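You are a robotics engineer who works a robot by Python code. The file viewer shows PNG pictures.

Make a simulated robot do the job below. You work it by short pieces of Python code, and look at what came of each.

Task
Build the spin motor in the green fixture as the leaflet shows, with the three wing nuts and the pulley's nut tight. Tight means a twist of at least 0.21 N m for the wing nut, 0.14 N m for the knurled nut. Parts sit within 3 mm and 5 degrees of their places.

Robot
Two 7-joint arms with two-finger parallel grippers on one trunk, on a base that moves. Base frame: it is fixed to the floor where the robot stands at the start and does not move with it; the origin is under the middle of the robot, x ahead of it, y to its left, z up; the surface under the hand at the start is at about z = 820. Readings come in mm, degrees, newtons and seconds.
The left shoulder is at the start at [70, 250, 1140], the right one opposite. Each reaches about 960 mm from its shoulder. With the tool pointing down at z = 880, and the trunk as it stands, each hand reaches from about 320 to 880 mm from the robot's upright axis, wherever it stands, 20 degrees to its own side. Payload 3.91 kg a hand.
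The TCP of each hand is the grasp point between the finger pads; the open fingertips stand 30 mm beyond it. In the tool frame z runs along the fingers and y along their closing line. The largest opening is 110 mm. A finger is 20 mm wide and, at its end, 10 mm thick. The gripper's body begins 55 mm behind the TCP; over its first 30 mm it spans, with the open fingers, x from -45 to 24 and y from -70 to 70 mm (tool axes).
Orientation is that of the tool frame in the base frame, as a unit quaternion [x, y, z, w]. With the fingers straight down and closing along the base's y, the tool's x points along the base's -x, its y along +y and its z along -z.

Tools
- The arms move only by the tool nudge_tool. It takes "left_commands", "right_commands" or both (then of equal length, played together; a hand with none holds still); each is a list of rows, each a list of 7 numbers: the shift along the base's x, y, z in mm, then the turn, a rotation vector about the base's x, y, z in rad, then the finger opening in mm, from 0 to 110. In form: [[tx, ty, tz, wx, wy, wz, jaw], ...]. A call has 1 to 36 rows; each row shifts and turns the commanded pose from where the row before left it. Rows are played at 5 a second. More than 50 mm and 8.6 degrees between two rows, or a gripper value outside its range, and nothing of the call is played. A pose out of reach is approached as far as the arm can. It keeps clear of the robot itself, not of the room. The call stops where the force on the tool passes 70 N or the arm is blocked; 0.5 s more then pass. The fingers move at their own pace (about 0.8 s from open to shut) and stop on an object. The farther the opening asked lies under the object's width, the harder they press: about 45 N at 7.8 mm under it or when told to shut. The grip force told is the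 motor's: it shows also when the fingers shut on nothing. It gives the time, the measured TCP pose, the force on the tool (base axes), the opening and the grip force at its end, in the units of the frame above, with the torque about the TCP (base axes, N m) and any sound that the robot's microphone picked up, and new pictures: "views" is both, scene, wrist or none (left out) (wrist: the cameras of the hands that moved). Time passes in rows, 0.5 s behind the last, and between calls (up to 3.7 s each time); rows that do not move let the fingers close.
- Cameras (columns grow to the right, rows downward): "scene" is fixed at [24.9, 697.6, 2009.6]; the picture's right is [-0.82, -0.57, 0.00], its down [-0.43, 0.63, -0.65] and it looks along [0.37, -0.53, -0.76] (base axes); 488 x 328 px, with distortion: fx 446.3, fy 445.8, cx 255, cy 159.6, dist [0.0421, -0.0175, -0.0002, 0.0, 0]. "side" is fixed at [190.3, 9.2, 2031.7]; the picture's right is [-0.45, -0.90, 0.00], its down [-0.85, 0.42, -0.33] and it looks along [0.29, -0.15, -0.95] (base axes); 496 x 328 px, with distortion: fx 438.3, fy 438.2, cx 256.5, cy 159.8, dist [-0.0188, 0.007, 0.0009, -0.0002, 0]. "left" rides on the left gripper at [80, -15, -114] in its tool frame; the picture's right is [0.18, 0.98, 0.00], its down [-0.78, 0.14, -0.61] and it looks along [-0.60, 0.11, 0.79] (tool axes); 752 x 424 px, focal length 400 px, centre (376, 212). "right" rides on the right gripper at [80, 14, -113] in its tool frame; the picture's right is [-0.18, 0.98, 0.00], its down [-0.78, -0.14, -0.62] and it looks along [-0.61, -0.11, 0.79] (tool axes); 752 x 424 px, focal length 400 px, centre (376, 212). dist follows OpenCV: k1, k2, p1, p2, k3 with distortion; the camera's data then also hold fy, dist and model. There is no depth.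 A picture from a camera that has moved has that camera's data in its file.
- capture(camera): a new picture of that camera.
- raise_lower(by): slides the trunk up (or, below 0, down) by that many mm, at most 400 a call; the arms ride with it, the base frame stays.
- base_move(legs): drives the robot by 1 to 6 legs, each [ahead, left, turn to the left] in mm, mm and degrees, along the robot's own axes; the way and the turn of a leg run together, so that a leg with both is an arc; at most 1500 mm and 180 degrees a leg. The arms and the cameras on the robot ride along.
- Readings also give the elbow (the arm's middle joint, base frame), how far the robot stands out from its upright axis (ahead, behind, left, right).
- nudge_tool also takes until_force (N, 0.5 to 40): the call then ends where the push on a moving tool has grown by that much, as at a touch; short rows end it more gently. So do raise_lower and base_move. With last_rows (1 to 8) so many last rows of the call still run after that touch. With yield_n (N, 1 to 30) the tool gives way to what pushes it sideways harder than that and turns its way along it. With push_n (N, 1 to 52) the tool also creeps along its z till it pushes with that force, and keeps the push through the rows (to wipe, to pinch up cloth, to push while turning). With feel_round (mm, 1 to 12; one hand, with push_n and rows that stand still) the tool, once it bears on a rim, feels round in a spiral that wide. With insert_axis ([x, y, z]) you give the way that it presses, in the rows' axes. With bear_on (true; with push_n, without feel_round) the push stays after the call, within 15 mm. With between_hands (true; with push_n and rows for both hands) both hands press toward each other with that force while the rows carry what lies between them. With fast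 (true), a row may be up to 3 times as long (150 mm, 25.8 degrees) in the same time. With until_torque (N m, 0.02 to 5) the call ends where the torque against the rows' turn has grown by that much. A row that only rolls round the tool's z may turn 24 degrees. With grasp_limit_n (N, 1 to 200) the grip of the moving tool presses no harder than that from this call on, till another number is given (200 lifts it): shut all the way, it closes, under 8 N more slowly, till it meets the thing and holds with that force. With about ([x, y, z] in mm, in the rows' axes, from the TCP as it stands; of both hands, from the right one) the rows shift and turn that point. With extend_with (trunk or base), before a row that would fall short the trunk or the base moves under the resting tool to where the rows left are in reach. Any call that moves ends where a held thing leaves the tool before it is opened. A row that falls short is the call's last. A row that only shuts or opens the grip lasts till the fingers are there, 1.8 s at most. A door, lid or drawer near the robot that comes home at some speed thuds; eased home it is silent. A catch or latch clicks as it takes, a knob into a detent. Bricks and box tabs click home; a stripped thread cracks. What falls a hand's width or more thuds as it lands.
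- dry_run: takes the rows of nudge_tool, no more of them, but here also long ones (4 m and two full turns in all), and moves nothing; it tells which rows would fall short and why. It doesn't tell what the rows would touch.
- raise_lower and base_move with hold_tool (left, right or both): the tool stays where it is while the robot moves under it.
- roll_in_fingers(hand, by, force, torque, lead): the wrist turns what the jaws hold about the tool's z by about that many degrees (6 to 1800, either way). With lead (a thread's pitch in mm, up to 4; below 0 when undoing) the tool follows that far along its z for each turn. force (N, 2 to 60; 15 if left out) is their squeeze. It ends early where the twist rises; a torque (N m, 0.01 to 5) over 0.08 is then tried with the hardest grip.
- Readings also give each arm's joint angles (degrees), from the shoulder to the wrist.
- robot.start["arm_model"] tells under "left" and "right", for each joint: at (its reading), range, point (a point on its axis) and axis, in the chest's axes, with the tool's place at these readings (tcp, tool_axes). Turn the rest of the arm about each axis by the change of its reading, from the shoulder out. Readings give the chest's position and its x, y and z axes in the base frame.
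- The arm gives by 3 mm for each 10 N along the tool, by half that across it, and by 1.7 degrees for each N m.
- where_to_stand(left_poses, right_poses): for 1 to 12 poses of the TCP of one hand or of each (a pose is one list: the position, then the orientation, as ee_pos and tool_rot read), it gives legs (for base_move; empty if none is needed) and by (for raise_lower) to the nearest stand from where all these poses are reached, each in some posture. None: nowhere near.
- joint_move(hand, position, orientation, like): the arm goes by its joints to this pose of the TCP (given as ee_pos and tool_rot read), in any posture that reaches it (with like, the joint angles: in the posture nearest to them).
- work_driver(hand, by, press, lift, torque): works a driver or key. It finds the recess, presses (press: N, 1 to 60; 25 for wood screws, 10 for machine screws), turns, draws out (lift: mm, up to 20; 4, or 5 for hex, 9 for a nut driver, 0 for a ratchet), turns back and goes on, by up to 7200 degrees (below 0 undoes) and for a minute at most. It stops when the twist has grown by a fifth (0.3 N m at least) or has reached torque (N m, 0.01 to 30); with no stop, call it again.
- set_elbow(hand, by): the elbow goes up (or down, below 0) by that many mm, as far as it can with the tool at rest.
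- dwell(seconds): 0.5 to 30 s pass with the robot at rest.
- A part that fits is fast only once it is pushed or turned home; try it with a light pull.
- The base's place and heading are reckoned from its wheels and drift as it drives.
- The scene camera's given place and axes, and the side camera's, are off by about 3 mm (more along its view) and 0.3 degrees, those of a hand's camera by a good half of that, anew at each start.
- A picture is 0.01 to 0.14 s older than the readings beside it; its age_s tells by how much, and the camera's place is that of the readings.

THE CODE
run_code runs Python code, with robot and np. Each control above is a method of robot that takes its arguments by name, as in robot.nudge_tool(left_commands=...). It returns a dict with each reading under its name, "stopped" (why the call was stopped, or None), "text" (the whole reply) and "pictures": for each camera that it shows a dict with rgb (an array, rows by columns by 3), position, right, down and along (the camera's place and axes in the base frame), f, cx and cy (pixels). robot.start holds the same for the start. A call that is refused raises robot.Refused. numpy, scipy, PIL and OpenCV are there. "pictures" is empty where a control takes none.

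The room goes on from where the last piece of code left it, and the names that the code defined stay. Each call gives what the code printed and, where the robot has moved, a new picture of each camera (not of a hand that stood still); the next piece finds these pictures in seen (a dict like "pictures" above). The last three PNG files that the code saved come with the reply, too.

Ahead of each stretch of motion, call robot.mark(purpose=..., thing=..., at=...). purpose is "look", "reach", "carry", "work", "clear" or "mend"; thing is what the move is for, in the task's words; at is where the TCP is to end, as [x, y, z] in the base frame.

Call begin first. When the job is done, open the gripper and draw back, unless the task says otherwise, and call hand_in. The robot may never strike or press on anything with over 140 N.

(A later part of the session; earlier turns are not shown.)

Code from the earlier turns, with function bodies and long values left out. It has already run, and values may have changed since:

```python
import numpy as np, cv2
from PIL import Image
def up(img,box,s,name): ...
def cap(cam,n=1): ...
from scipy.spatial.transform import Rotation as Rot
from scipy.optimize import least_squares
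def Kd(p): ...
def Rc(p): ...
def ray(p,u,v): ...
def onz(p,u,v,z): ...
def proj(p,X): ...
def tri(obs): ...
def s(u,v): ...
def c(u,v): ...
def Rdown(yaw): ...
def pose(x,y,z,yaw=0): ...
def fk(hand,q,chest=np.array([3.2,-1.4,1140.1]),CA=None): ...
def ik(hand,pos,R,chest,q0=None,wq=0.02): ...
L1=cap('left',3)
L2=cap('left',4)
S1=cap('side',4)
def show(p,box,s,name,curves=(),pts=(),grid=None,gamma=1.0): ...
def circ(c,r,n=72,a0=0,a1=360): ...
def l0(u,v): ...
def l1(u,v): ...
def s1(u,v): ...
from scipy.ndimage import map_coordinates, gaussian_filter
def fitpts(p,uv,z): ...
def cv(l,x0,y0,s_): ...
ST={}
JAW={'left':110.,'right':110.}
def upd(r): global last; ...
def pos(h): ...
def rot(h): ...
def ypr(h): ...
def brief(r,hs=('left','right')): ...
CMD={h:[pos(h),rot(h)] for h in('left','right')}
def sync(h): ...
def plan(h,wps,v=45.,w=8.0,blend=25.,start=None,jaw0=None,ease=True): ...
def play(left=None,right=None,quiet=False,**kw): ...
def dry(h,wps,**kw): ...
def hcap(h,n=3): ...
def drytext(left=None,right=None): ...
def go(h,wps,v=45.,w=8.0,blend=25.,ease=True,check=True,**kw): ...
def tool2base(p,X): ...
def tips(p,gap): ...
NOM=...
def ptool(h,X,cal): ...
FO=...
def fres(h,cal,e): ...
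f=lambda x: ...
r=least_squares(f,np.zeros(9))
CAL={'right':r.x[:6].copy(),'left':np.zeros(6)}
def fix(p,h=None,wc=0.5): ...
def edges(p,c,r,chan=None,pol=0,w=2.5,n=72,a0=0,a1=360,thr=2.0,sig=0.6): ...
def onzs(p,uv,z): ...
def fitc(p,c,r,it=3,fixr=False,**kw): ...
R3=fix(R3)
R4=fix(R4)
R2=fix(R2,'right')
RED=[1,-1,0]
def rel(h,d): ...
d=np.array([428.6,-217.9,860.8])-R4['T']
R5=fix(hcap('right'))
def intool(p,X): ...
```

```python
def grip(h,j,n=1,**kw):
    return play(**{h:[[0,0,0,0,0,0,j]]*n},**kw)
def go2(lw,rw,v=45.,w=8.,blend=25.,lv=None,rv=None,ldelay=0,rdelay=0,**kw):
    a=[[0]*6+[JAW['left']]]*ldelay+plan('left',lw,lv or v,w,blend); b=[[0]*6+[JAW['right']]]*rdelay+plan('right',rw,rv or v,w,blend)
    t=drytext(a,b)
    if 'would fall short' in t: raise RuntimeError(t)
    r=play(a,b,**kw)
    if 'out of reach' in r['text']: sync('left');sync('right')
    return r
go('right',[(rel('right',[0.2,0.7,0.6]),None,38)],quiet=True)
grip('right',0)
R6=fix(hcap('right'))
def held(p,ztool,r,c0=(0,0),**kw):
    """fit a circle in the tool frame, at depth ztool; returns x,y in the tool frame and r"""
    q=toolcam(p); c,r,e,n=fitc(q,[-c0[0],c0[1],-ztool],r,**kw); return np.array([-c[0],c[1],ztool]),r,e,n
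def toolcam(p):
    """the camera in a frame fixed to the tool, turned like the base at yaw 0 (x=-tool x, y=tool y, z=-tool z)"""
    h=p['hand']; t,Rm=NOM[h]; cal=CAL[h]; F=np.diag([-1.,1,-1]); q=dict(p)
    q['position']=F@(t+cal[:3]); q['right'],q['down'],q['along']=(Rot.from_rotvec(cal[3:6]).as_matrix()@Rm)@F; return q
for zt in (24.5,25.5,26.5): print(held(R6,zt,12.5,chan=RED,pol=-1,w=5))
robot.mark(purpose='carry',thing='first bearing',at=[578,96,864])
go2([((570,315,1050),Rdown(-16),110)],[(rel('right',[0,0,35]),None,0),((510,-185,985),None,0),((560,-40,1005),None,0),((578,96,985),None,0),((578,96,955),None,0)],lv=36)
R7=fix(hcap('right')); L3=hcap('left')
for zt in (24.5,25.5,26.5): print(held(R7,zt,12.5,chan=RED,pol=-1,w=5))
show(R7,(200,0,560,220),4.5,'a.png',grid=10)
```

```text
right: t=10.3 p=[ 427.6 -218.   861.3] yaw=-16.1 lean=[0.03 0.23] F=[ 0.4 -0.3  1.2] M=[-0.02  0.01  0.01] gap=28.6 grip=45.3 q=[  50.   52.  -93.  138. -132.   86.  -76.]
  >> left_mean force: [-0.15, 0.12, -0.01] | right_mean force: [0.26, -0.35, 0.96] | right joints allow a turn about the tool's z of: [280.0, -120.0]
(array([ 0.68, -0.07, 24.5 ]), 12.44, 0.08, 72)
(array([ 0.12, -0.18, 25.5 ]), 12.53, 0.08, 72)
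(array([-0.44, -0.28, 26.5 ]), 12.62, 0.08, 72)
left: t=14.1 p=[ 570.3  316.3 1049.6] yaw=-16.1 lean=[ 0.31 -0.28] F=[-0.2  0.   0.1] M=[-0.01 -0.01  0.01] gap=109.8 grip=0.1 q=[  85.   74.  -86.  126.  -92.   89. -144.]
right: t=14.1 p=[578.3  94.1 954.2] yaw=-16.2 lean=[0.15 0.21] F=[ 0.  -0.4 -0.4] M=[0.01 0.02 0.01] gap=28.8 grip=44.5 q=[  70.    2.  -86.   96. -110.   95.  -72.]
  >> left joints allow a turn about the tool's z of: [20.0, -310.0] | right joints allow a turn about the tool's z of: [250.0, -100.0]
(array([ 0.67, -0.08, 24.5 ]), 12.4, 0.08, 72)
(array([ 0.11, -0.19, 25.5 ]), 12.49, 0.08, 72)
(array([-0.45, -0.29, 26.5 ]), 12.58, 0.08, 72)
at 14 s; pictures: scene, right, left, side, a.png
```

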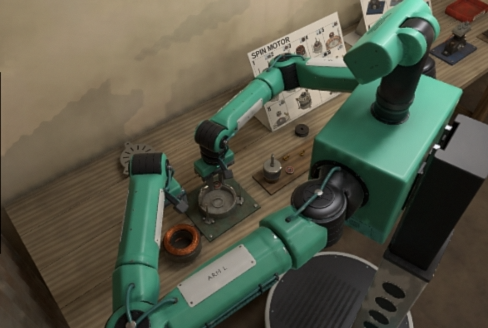

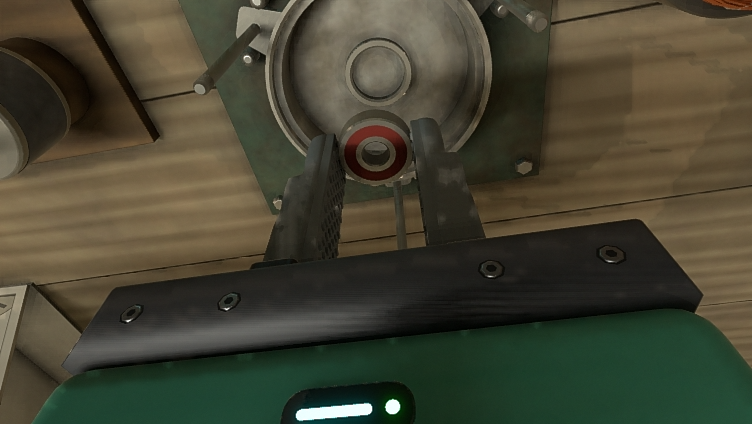

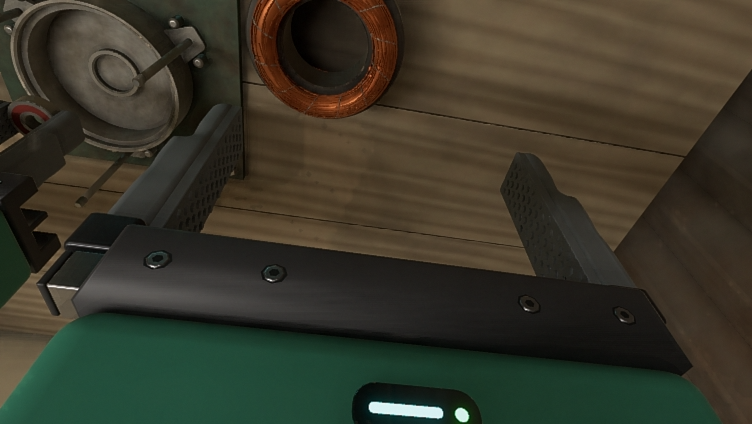

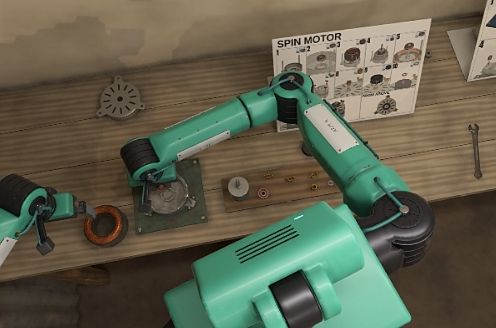

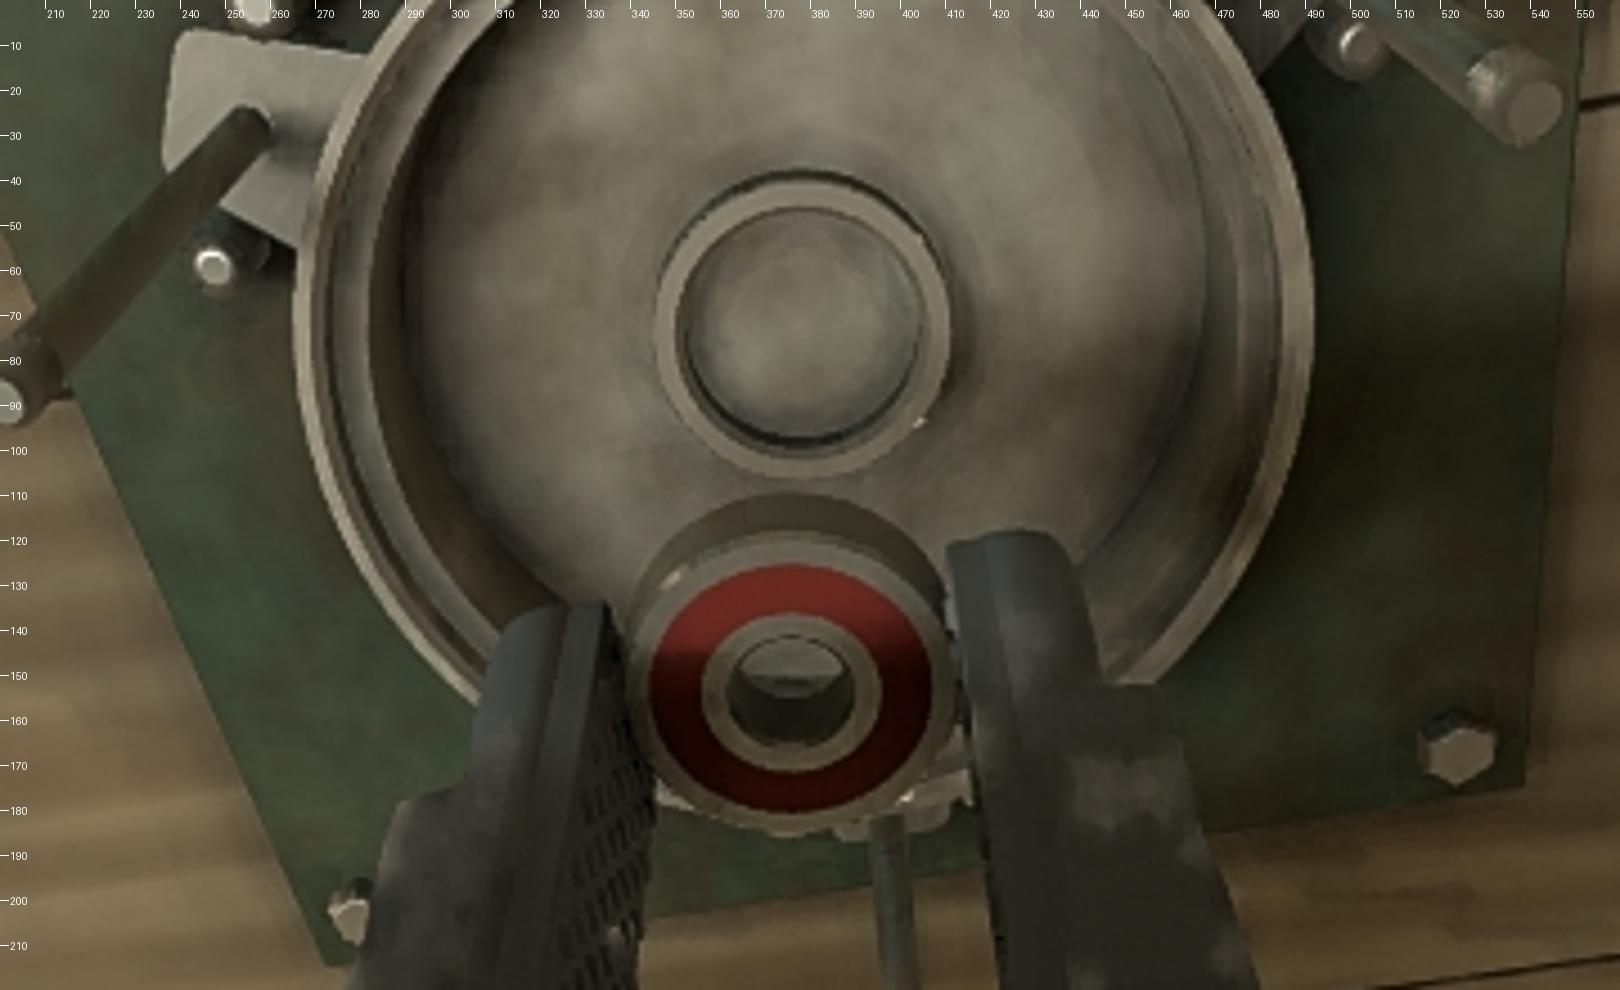

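```python
a=show(L1,(200,90,280,170),10,None,grid=10); b=show(L1,(470,135,550,215),10,None,grid=10)
W=Image.new('RGB',(1600,800));W.paste(a,(0,0));W.paste(b,(800,0));W.save('a.png')
show(L3,(0,0,260,220),6,'b.png',grid=10,gamma=.7)
```

```text
at 14 s; pictures: a.png, b.png
```

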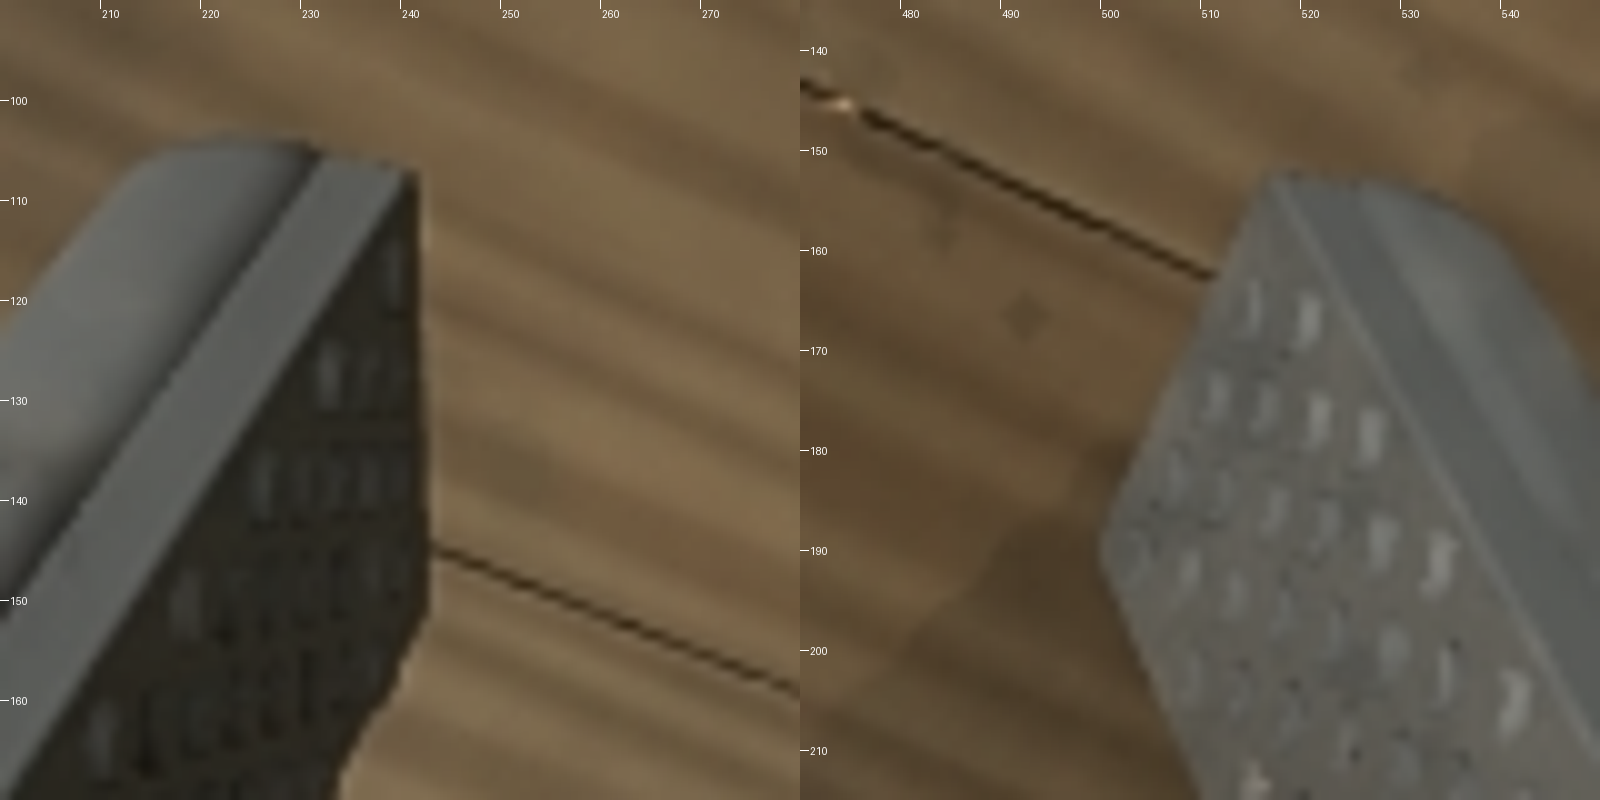

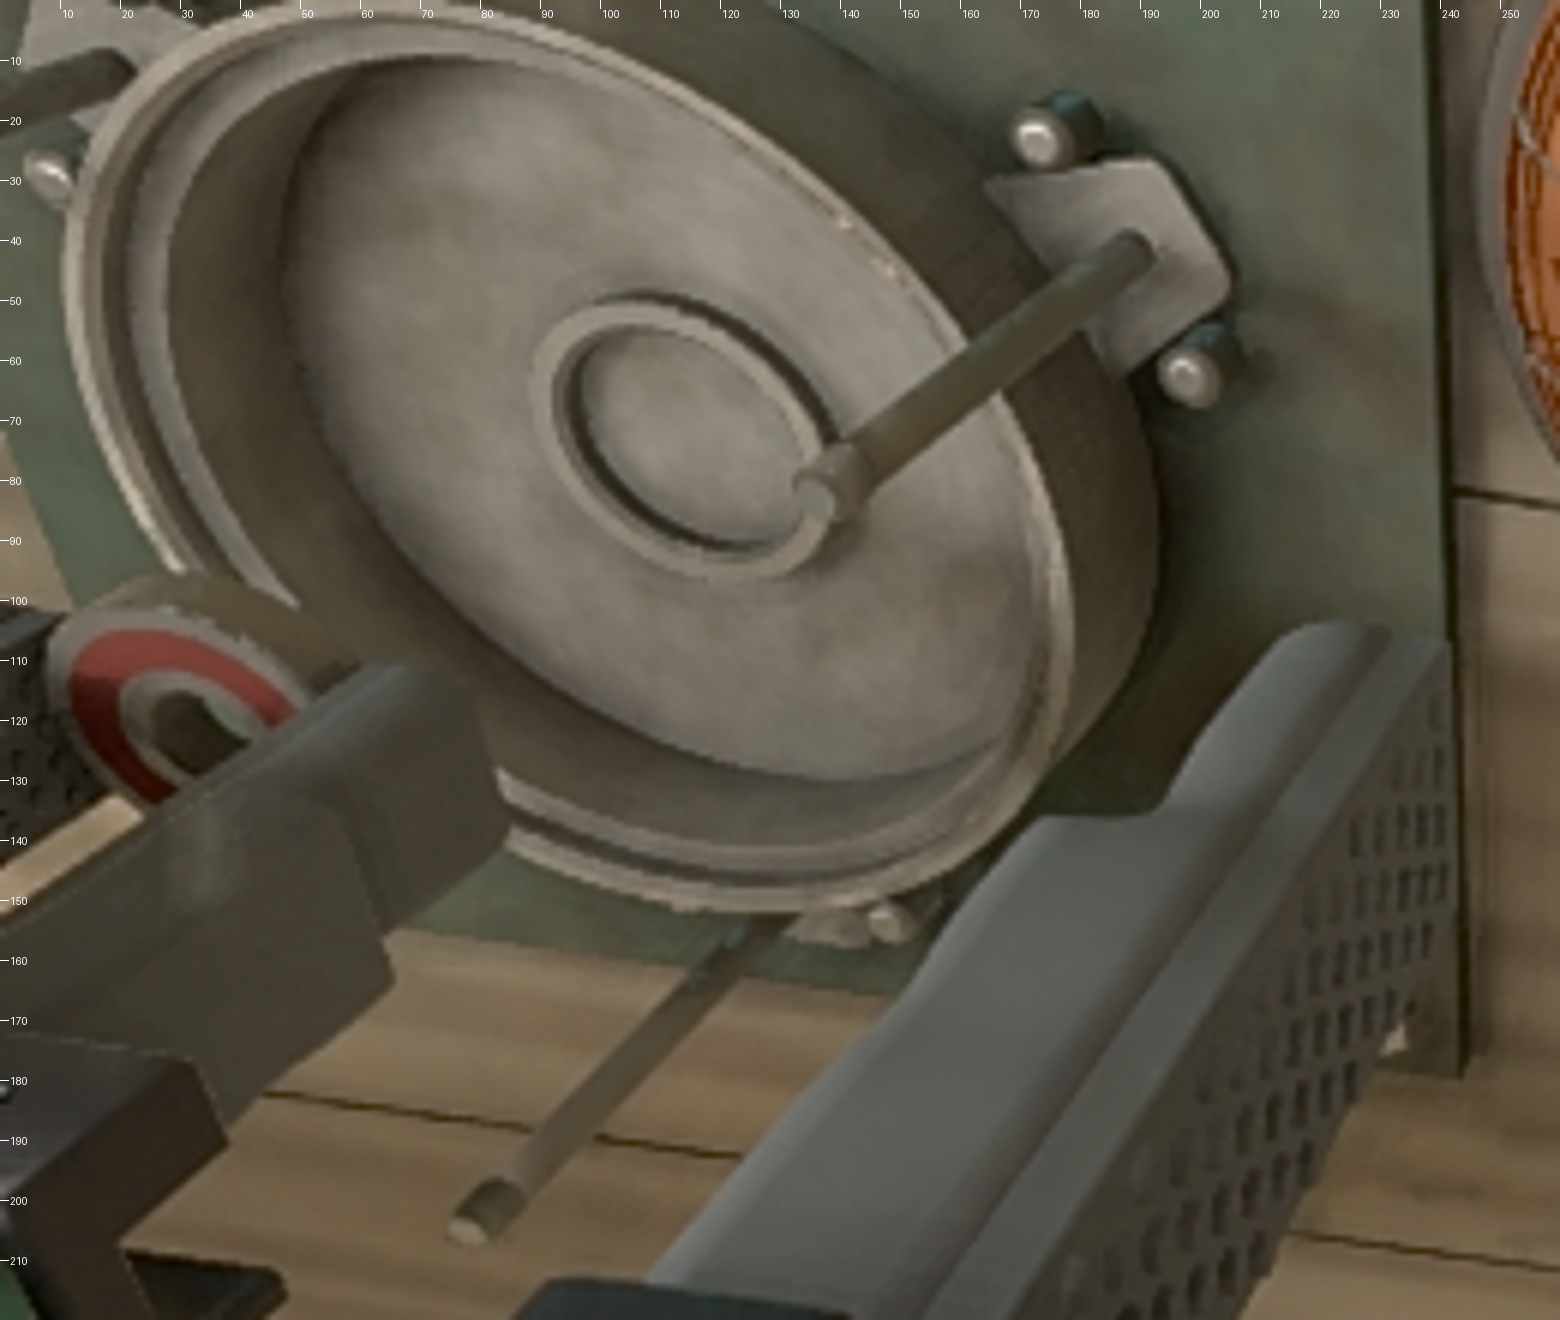

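```python
FO['left']=[(109.8,10,-1,241.7,107.0),(109.8,-10,-1,243,151),(109.8,10,1,517,151.8),(109.8,-10,1,499.8,190.5)]
e0=np.array([0.86,-0.28,0.16])
f=lambda x:np.r_[fres('left',x,e0)/0.4,x[:3]/1.5,x[3:6]/0.002]
r=least_squares(f,np.zeros(6)); print(r.x[:3],np.degrees(r.x[3:6]),fres('left',r.x,e0)); CAL['left']=r.x.copy()
L3=fix(L3); L2=fix(L2,'left')
print(R7['T'],CMD['right'][0],L3['T'],CMD['left'][0])
r7=lambda u,v:(R7,200+u/4.5,v/4.5); l3=lambda u,v:(L3,u/6,v/6)
for k,o in {'seat':[r7(803,328),l3(682,441)],'studL':[r7(1533,110),l3(815,498)],'pinL':[r7(1357,44),l3(1180,374)],'pinR':[r7(212,266),l3(50,172)],'brg':[r7(790,690),l3(195,735)]}.items(): print(k,tri(o))
print('held brg expected',tool2base(dict(tcp=R7['T'],R=R7['RT']),[0.1,-0.2,25.5]))
for z in (836,838,840):
    c0=onz(*r7(803,328),z)
    print(z,fitc(R7,c0,19,pol=-1),fitc(R7,c0,15.8,pol=1),fitc(L3,onz(*l3(682,441),z),19,pol=-1),fitc(L3,onz(*l3(682,441),z),15.8,pol=1))
for z in (852,856,860):
    print(z,fitc(R7,[579,96,z],58,pol=-1,w=5),fitc(L3,[579,96,z],58,pol=-1,w=4))
```

```text
[ 0.14 -1.63 -1.81] [ 0.    0.04 -0.05] [-0.04 -0.09 -0.08 -0.02  0.01  0.39  0.07 -0.26]
[578.67  93.87 954.57] [578.  96. 955.] [ 569.28  316.37 1048.93] [ 570.  315. 1050.]
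seat (array([578.72,  95.62, 835.66]), [0.15, 0.15])
studL (array([562.12, 165.4 , 920.78]), [0.27, 0.27])
pinL (array([576.47, 168.55, 838.65]), [0.51, 0.51])
pinR (array([538.03,  31.65, 835.03]), [0.54, 0.54])
brg (array([576.87,  94.42, 930.8 ]), [0.41, 0.41])
held brg expected [578.59  93.78 929.07]
836 (array([579.87,  95.04, 836.  ]), 19.3, 0.18, 72) (array([579.04,  94.99, 836.  ]), 15.91, 0.35, 64) (array([579.35,  95.59, 836.  ]), 19.22, 0.36, 72) (array([579.05,  95.67, 836.  ]), 16.26, 0.66, 68)
838 (array([579.24,  95.33, 838.  ]), 19.13, 0.18, 72) (array([578.44,  95.23, 838.  ]), 15.78, 0.37, 66) (array([578.78,  96.99, 838.  ]), 19.1, 0.36, 72) (array([578.48,  97.07, 838.  ]), 16.16, 0.65, 68)
840 (array([578.61,  95.62, 840.  ]), 18.97, 0.17, 72) (array([577.81,  95.52, 840.  ]), 15.65, 0.37, 66) (array([578.23,  98.38, 840.  ]), 18.99, 0.35, 72) (array([577.97,  98.44, 840.  ]), 16.09, 0.64, 67)
852 (array([577.4 ,  96.55, 852.  ]), 58.92, 0.51, 23) (array([579.41,  95.15, 852.  ]), 56.65, 0.45, 50)
856 (array([579.13,  97.52, 856.  ]), 58.1, 0.37, 25) (array([580.14,  93.55, 856.  ]), 60.42, 0.2, 58)
860 (array([579.55,  95.18, 860.  ]), 59.98, 0.25, 42) (array([578.92,  96.54, 860.  ]), 59.63, 0.2, 58)
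at 14 s; pictures: none, as the robot has not moved
```

```python
go('right',[(rel('right',[0.7,1.3,-80]),None,0)],v=30)
R8=fix(hcap('right')); L4=fix(hcap('left')); print(R8['T'],CMD['right'][0])
print(fitc(R8,[579.3,95.2,836],19.2,pol=-1,a0=100,a1=230,w=4),fitc(R8,[579.3,95.2,860],60,pol=-1,w=5))
print(held(R8,25.5,12.5,chan=RED,pol=-1,w=5),R8['T']+R8['RT'].apply([0.1,-0.2,34.5]))
show(R8,(280,70,480,210),7,'a.png',curves=[circ([579.3,95.2,836],19.2)],grid=10,gamma=.7)
show(L4,(40,10,200,130),8,'b.png',grid=10,gamma=.7)
```

```text
right: t=15.6 p=[577.1  94.  873.8] yaw=-16.1 lean=[0.03 0.23] F=[-0.7 -0.4 -0.4] M=[-0.01  0.01 -0.03] gap=28.8 grip=45.4 q=[  65.    2.  -92.   90. -116.   88.  -74.]
  >> right joints allow a turn about the tool's z of: [270.0, -100.0]
[577.51  94.61 874.  ] [578.7  97.3 875. ]
(array([577.84,  95.28, 836.  ]), 18.89, 0.16, 71) (array([577.91,  95.26, 860.  ]), 59.47, 0.23, 48)
(array([ 0.1 , -0.17, 25.5 ]), 12.51, 0.08, 72) [577.39  94.57 839.5 ]
at 16 s; pictures: scene, right, side, a.png, b.png
```

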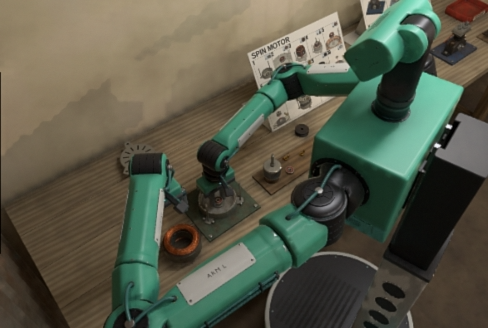

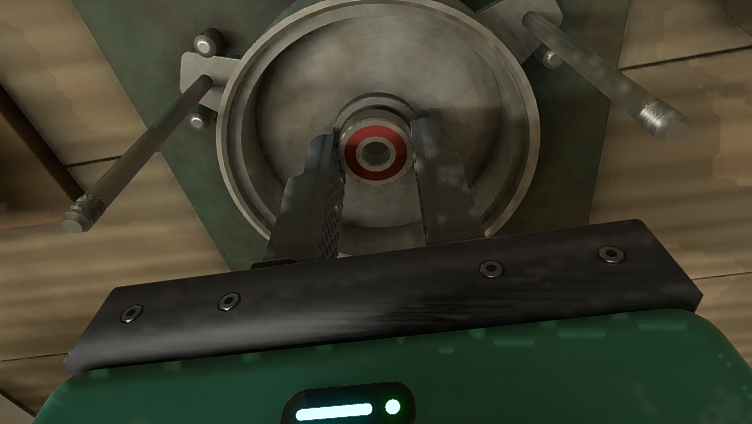

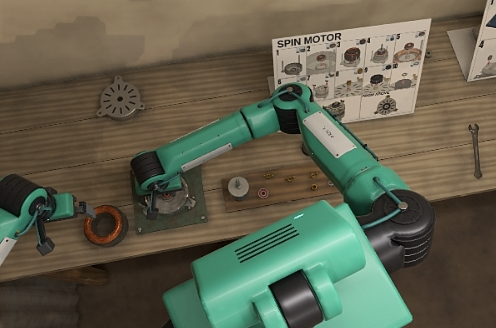

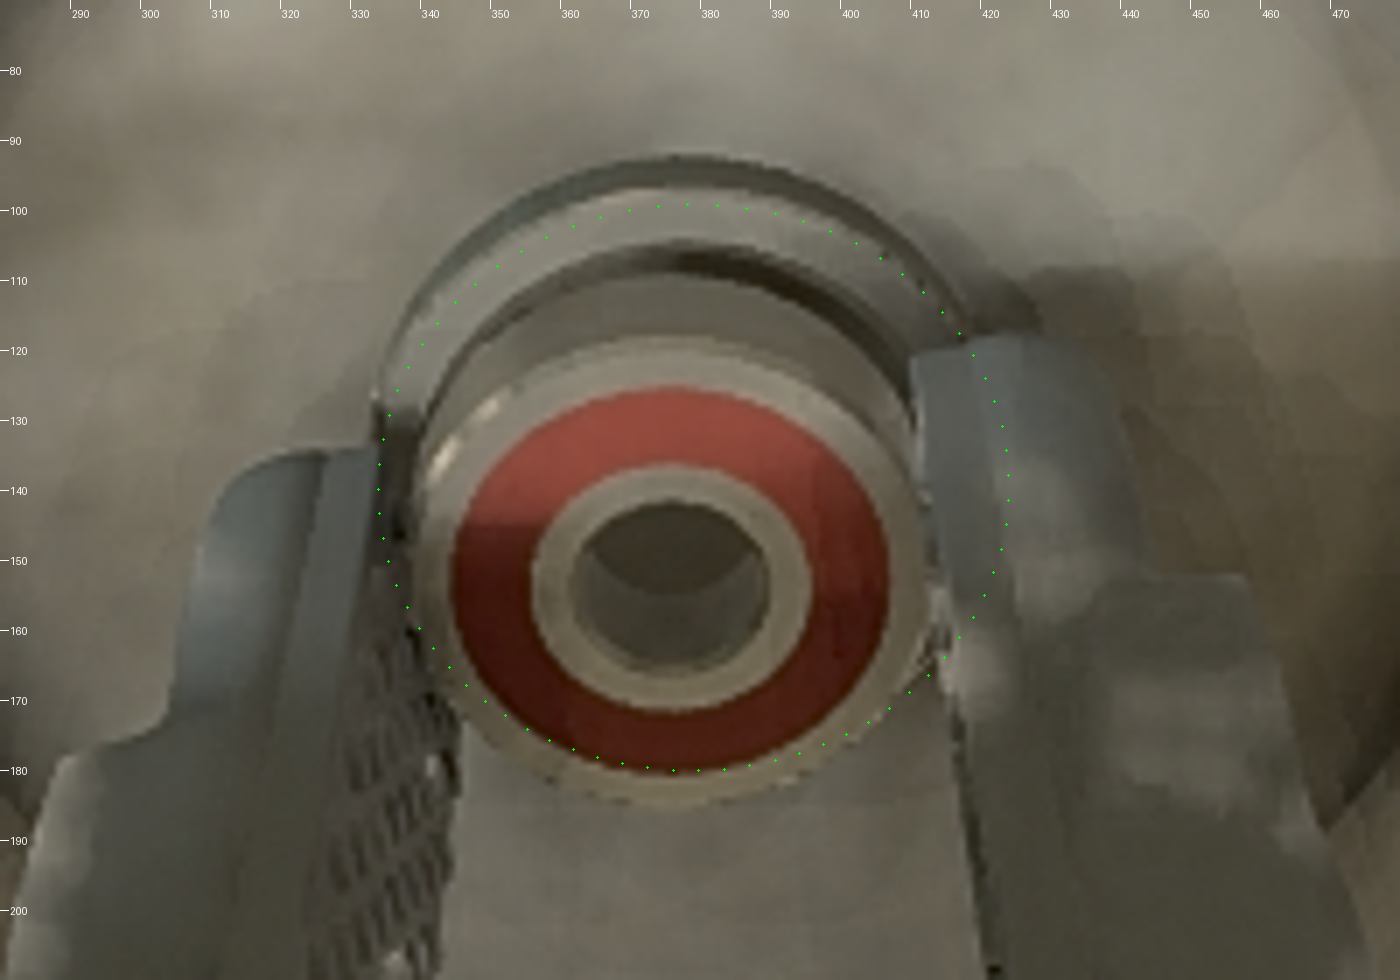

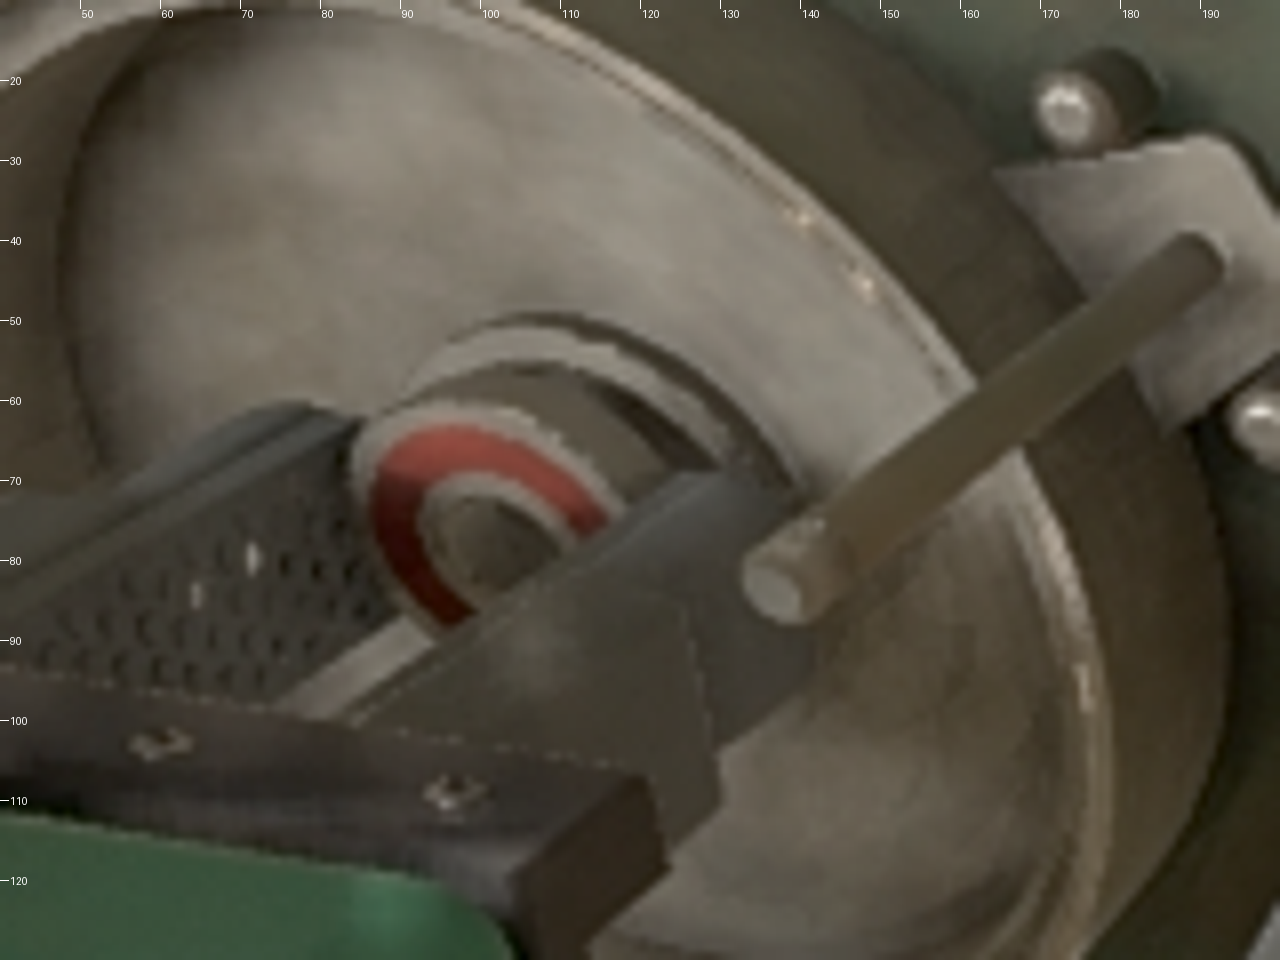

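```python
robot.mark(purpose='work',thing='first bearing into its seat',at=[579,95,867])
def down(h,dist,step=1.5,f=6,pre=None,j=None,**kw):
    j=JAW[h] if j is None else j
    rows=([] if pre is None else [list(pre)+[0,0,0,j]])+[[0,0,-step,0,0,0,j]]*int(np.ceil(dist/step))
    return play(**{h:rows},until_force=f,**kw)
down('right',12,pre=[0.8,0.6,-1],f=8)
R9=fix(hcap('right')); print(R9['T'])
print(held(R9,25.5,12.5,chan=RED,pol=-1,w=5))
show(R9,(280,70,480,210),7,'a.png',grid=10,gamma=.7)
```

```text
right: t=17.9 p=[579.4  95.9 867.6] yaw=-16.1 lean=[0.15 0.21] F=[ 0.3  0.2 -0.7] M=[ 0.    0.02 -0.01] gap=28.8 grip=45.1 q=[  64.    1.  -92.   90. -116.   87.  -74.]
  >> right joints allow a turn about the tool's z of: [240.0, -100.0] | stopped in row 9 (right hand): the force on the tool changed by as much as was asked; the commanded pose now lies on the row's line, as far along as the tool got
  STOPPED: stopped in row 9 (right hand): the force on the tool changed by as much as was asked; the commanded pose now lies on the row's line, as far along as the tool got
[579.8   95.16 867.71]
(array([ 0.08, -0.18, 25.5 ]), 12.53, 0.08, 72)
at 18 s; pictures: scene, right, side, a.png
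```

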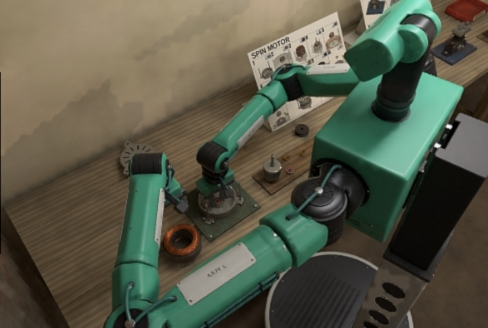

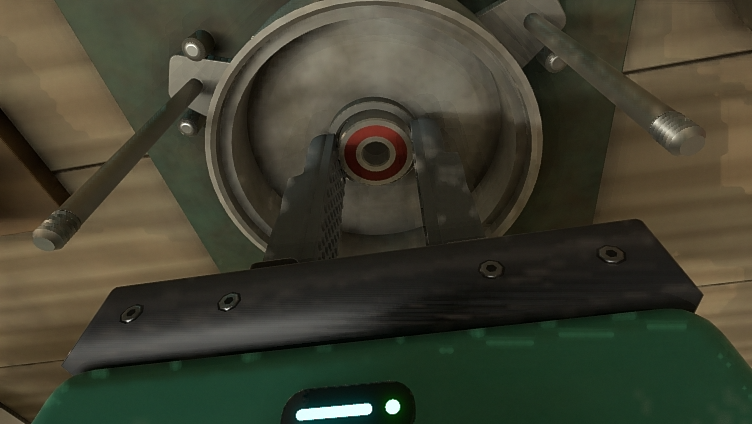

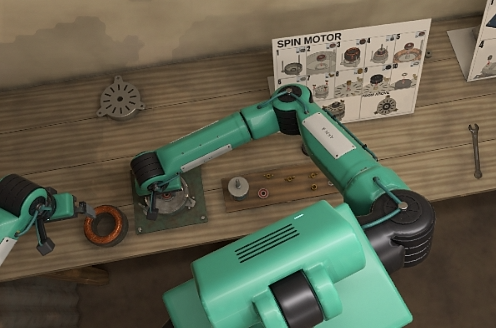

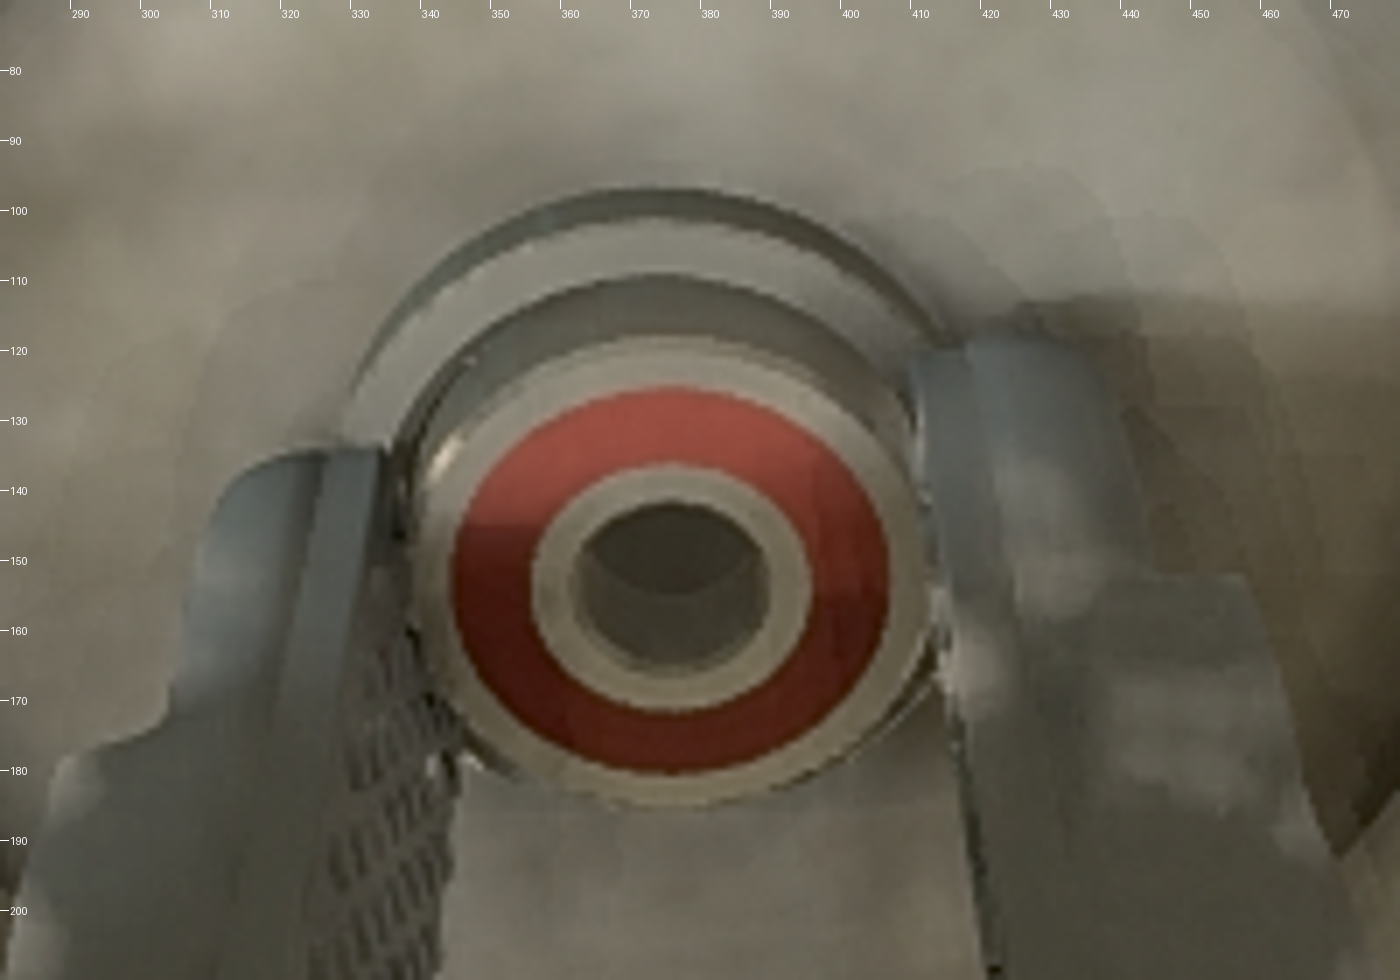

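```python
r=play(right=[[0]*6+[0]]*5,push_n=25)
R10=fix(hcap('right')); print(R10['T'])
print(held(R10,25.5,12.5,chan=RED,pol=-1,w=5))
for p in (R9,R10):
    q=toolcam(p)
    for zt in (31,32.5): print(zt,fitc(q,[0,0,-zt],19.2,pol=-1,a0=115,a1=235,w=3))
show(R10,(280,70,480,210),7,'a.png',grid=10,gamma=.7)
```

```text
right: t=19.1 p=[579.7  96.1 867.4] yaw=-16.2 lean=[0. 0.] F=[-0.4 -5.4 25.9] M=[-0.25  0.16 -0.03] gap=28.8 grip=45.4 q=[  64.    1.  -92.   89. -116.   87.  -75.]
  >> left_mean force: [0.03, 0.05, 0.16] | right_mean force: [-0.55, -3.96, 19.78] | right joints allow a turn about the tool's z of: [240.0, -100.0]
[579.89  95.67 867.67]
(array([ 0.11, -0.2 , 25.5 ]), 12.52, 0.07, 72)
31 (array([ -0.52,  -0.81, -31.  ]), 19.46, 0.11, 71)
32.5 (array([  0.32,  -0.96, -32.5 ]), 19.69, 0.11, 71)
31 (array([ -0.93,  -0.9 , -31.  ]), 19.2, 0.1, 71)
32.5 (array([ -0.11,  -1.06, -32.5 ]), 19.41, 0.1, 71)
at 19 s; pictures: scene, side, a.png
```

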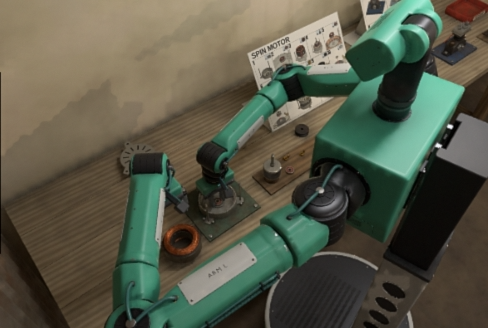

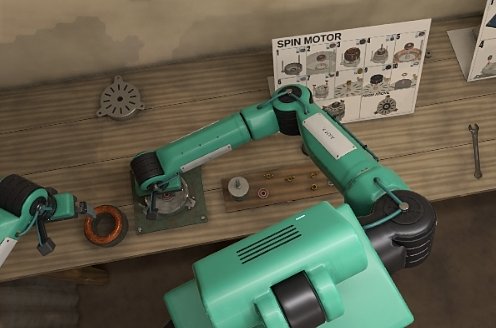

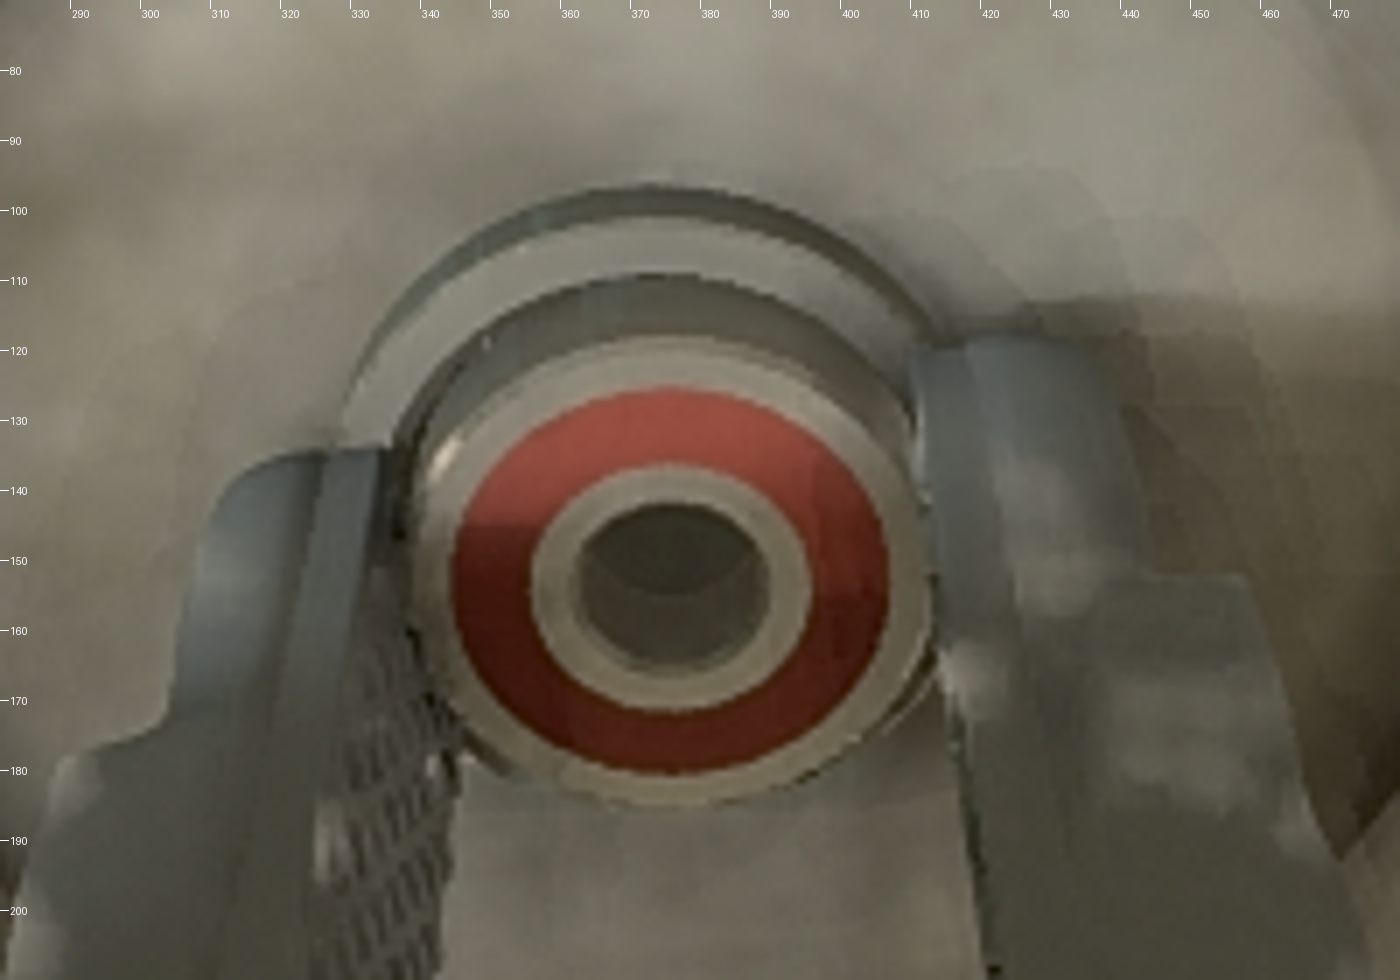

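```python
L5=fix(hcap('left'))
r=play(right=[[0,0,0.8,0,0,0,0]]*3+[[0]*6+[0]]*3)
R11=fix(hcap('right')); print(R11['T'])
q=toolcam(R11)
for zt in (31,32.5): print(zt,fitc(q,[0,0,-zt],19.2,pol=-1,a0=115,a1=235,w=4))
show(R11,(280,70,480,210),7,'a.png',grid=10,gamma=.7)
show(L5,(40,10,200,130),8,'b.png',grid=10,gamma=.7)
```

```text
right: t=20.3 p=[579.7  96.1 867.4] yaw=-16.2 lean=[0. 0.] F=[-0.4 -3.  18. ] M=[-0.2   0.16  0.  ] gap=28.8 grip=45.4 q=[  64.    1.  -92.   89. -116.   87.  -75.]
  >> left_mean force: [-0.12, 0.04, 0.23] | right_mean force: [-0.58, -3.78, 17.33] | right joints allow a turn about the tool's z of: [240.0, -100.0]
[579.9   95.66 867.67]
31 (array([ -0.74,  -0.86, -31.  ]), 19.37, 0.11, 71)
32.5 (array([  0.04,  -1.02, -32.5 ]), 19.55, 0.11, 71)
at 20 s; pictures: scene, side, a.png, b.png
```

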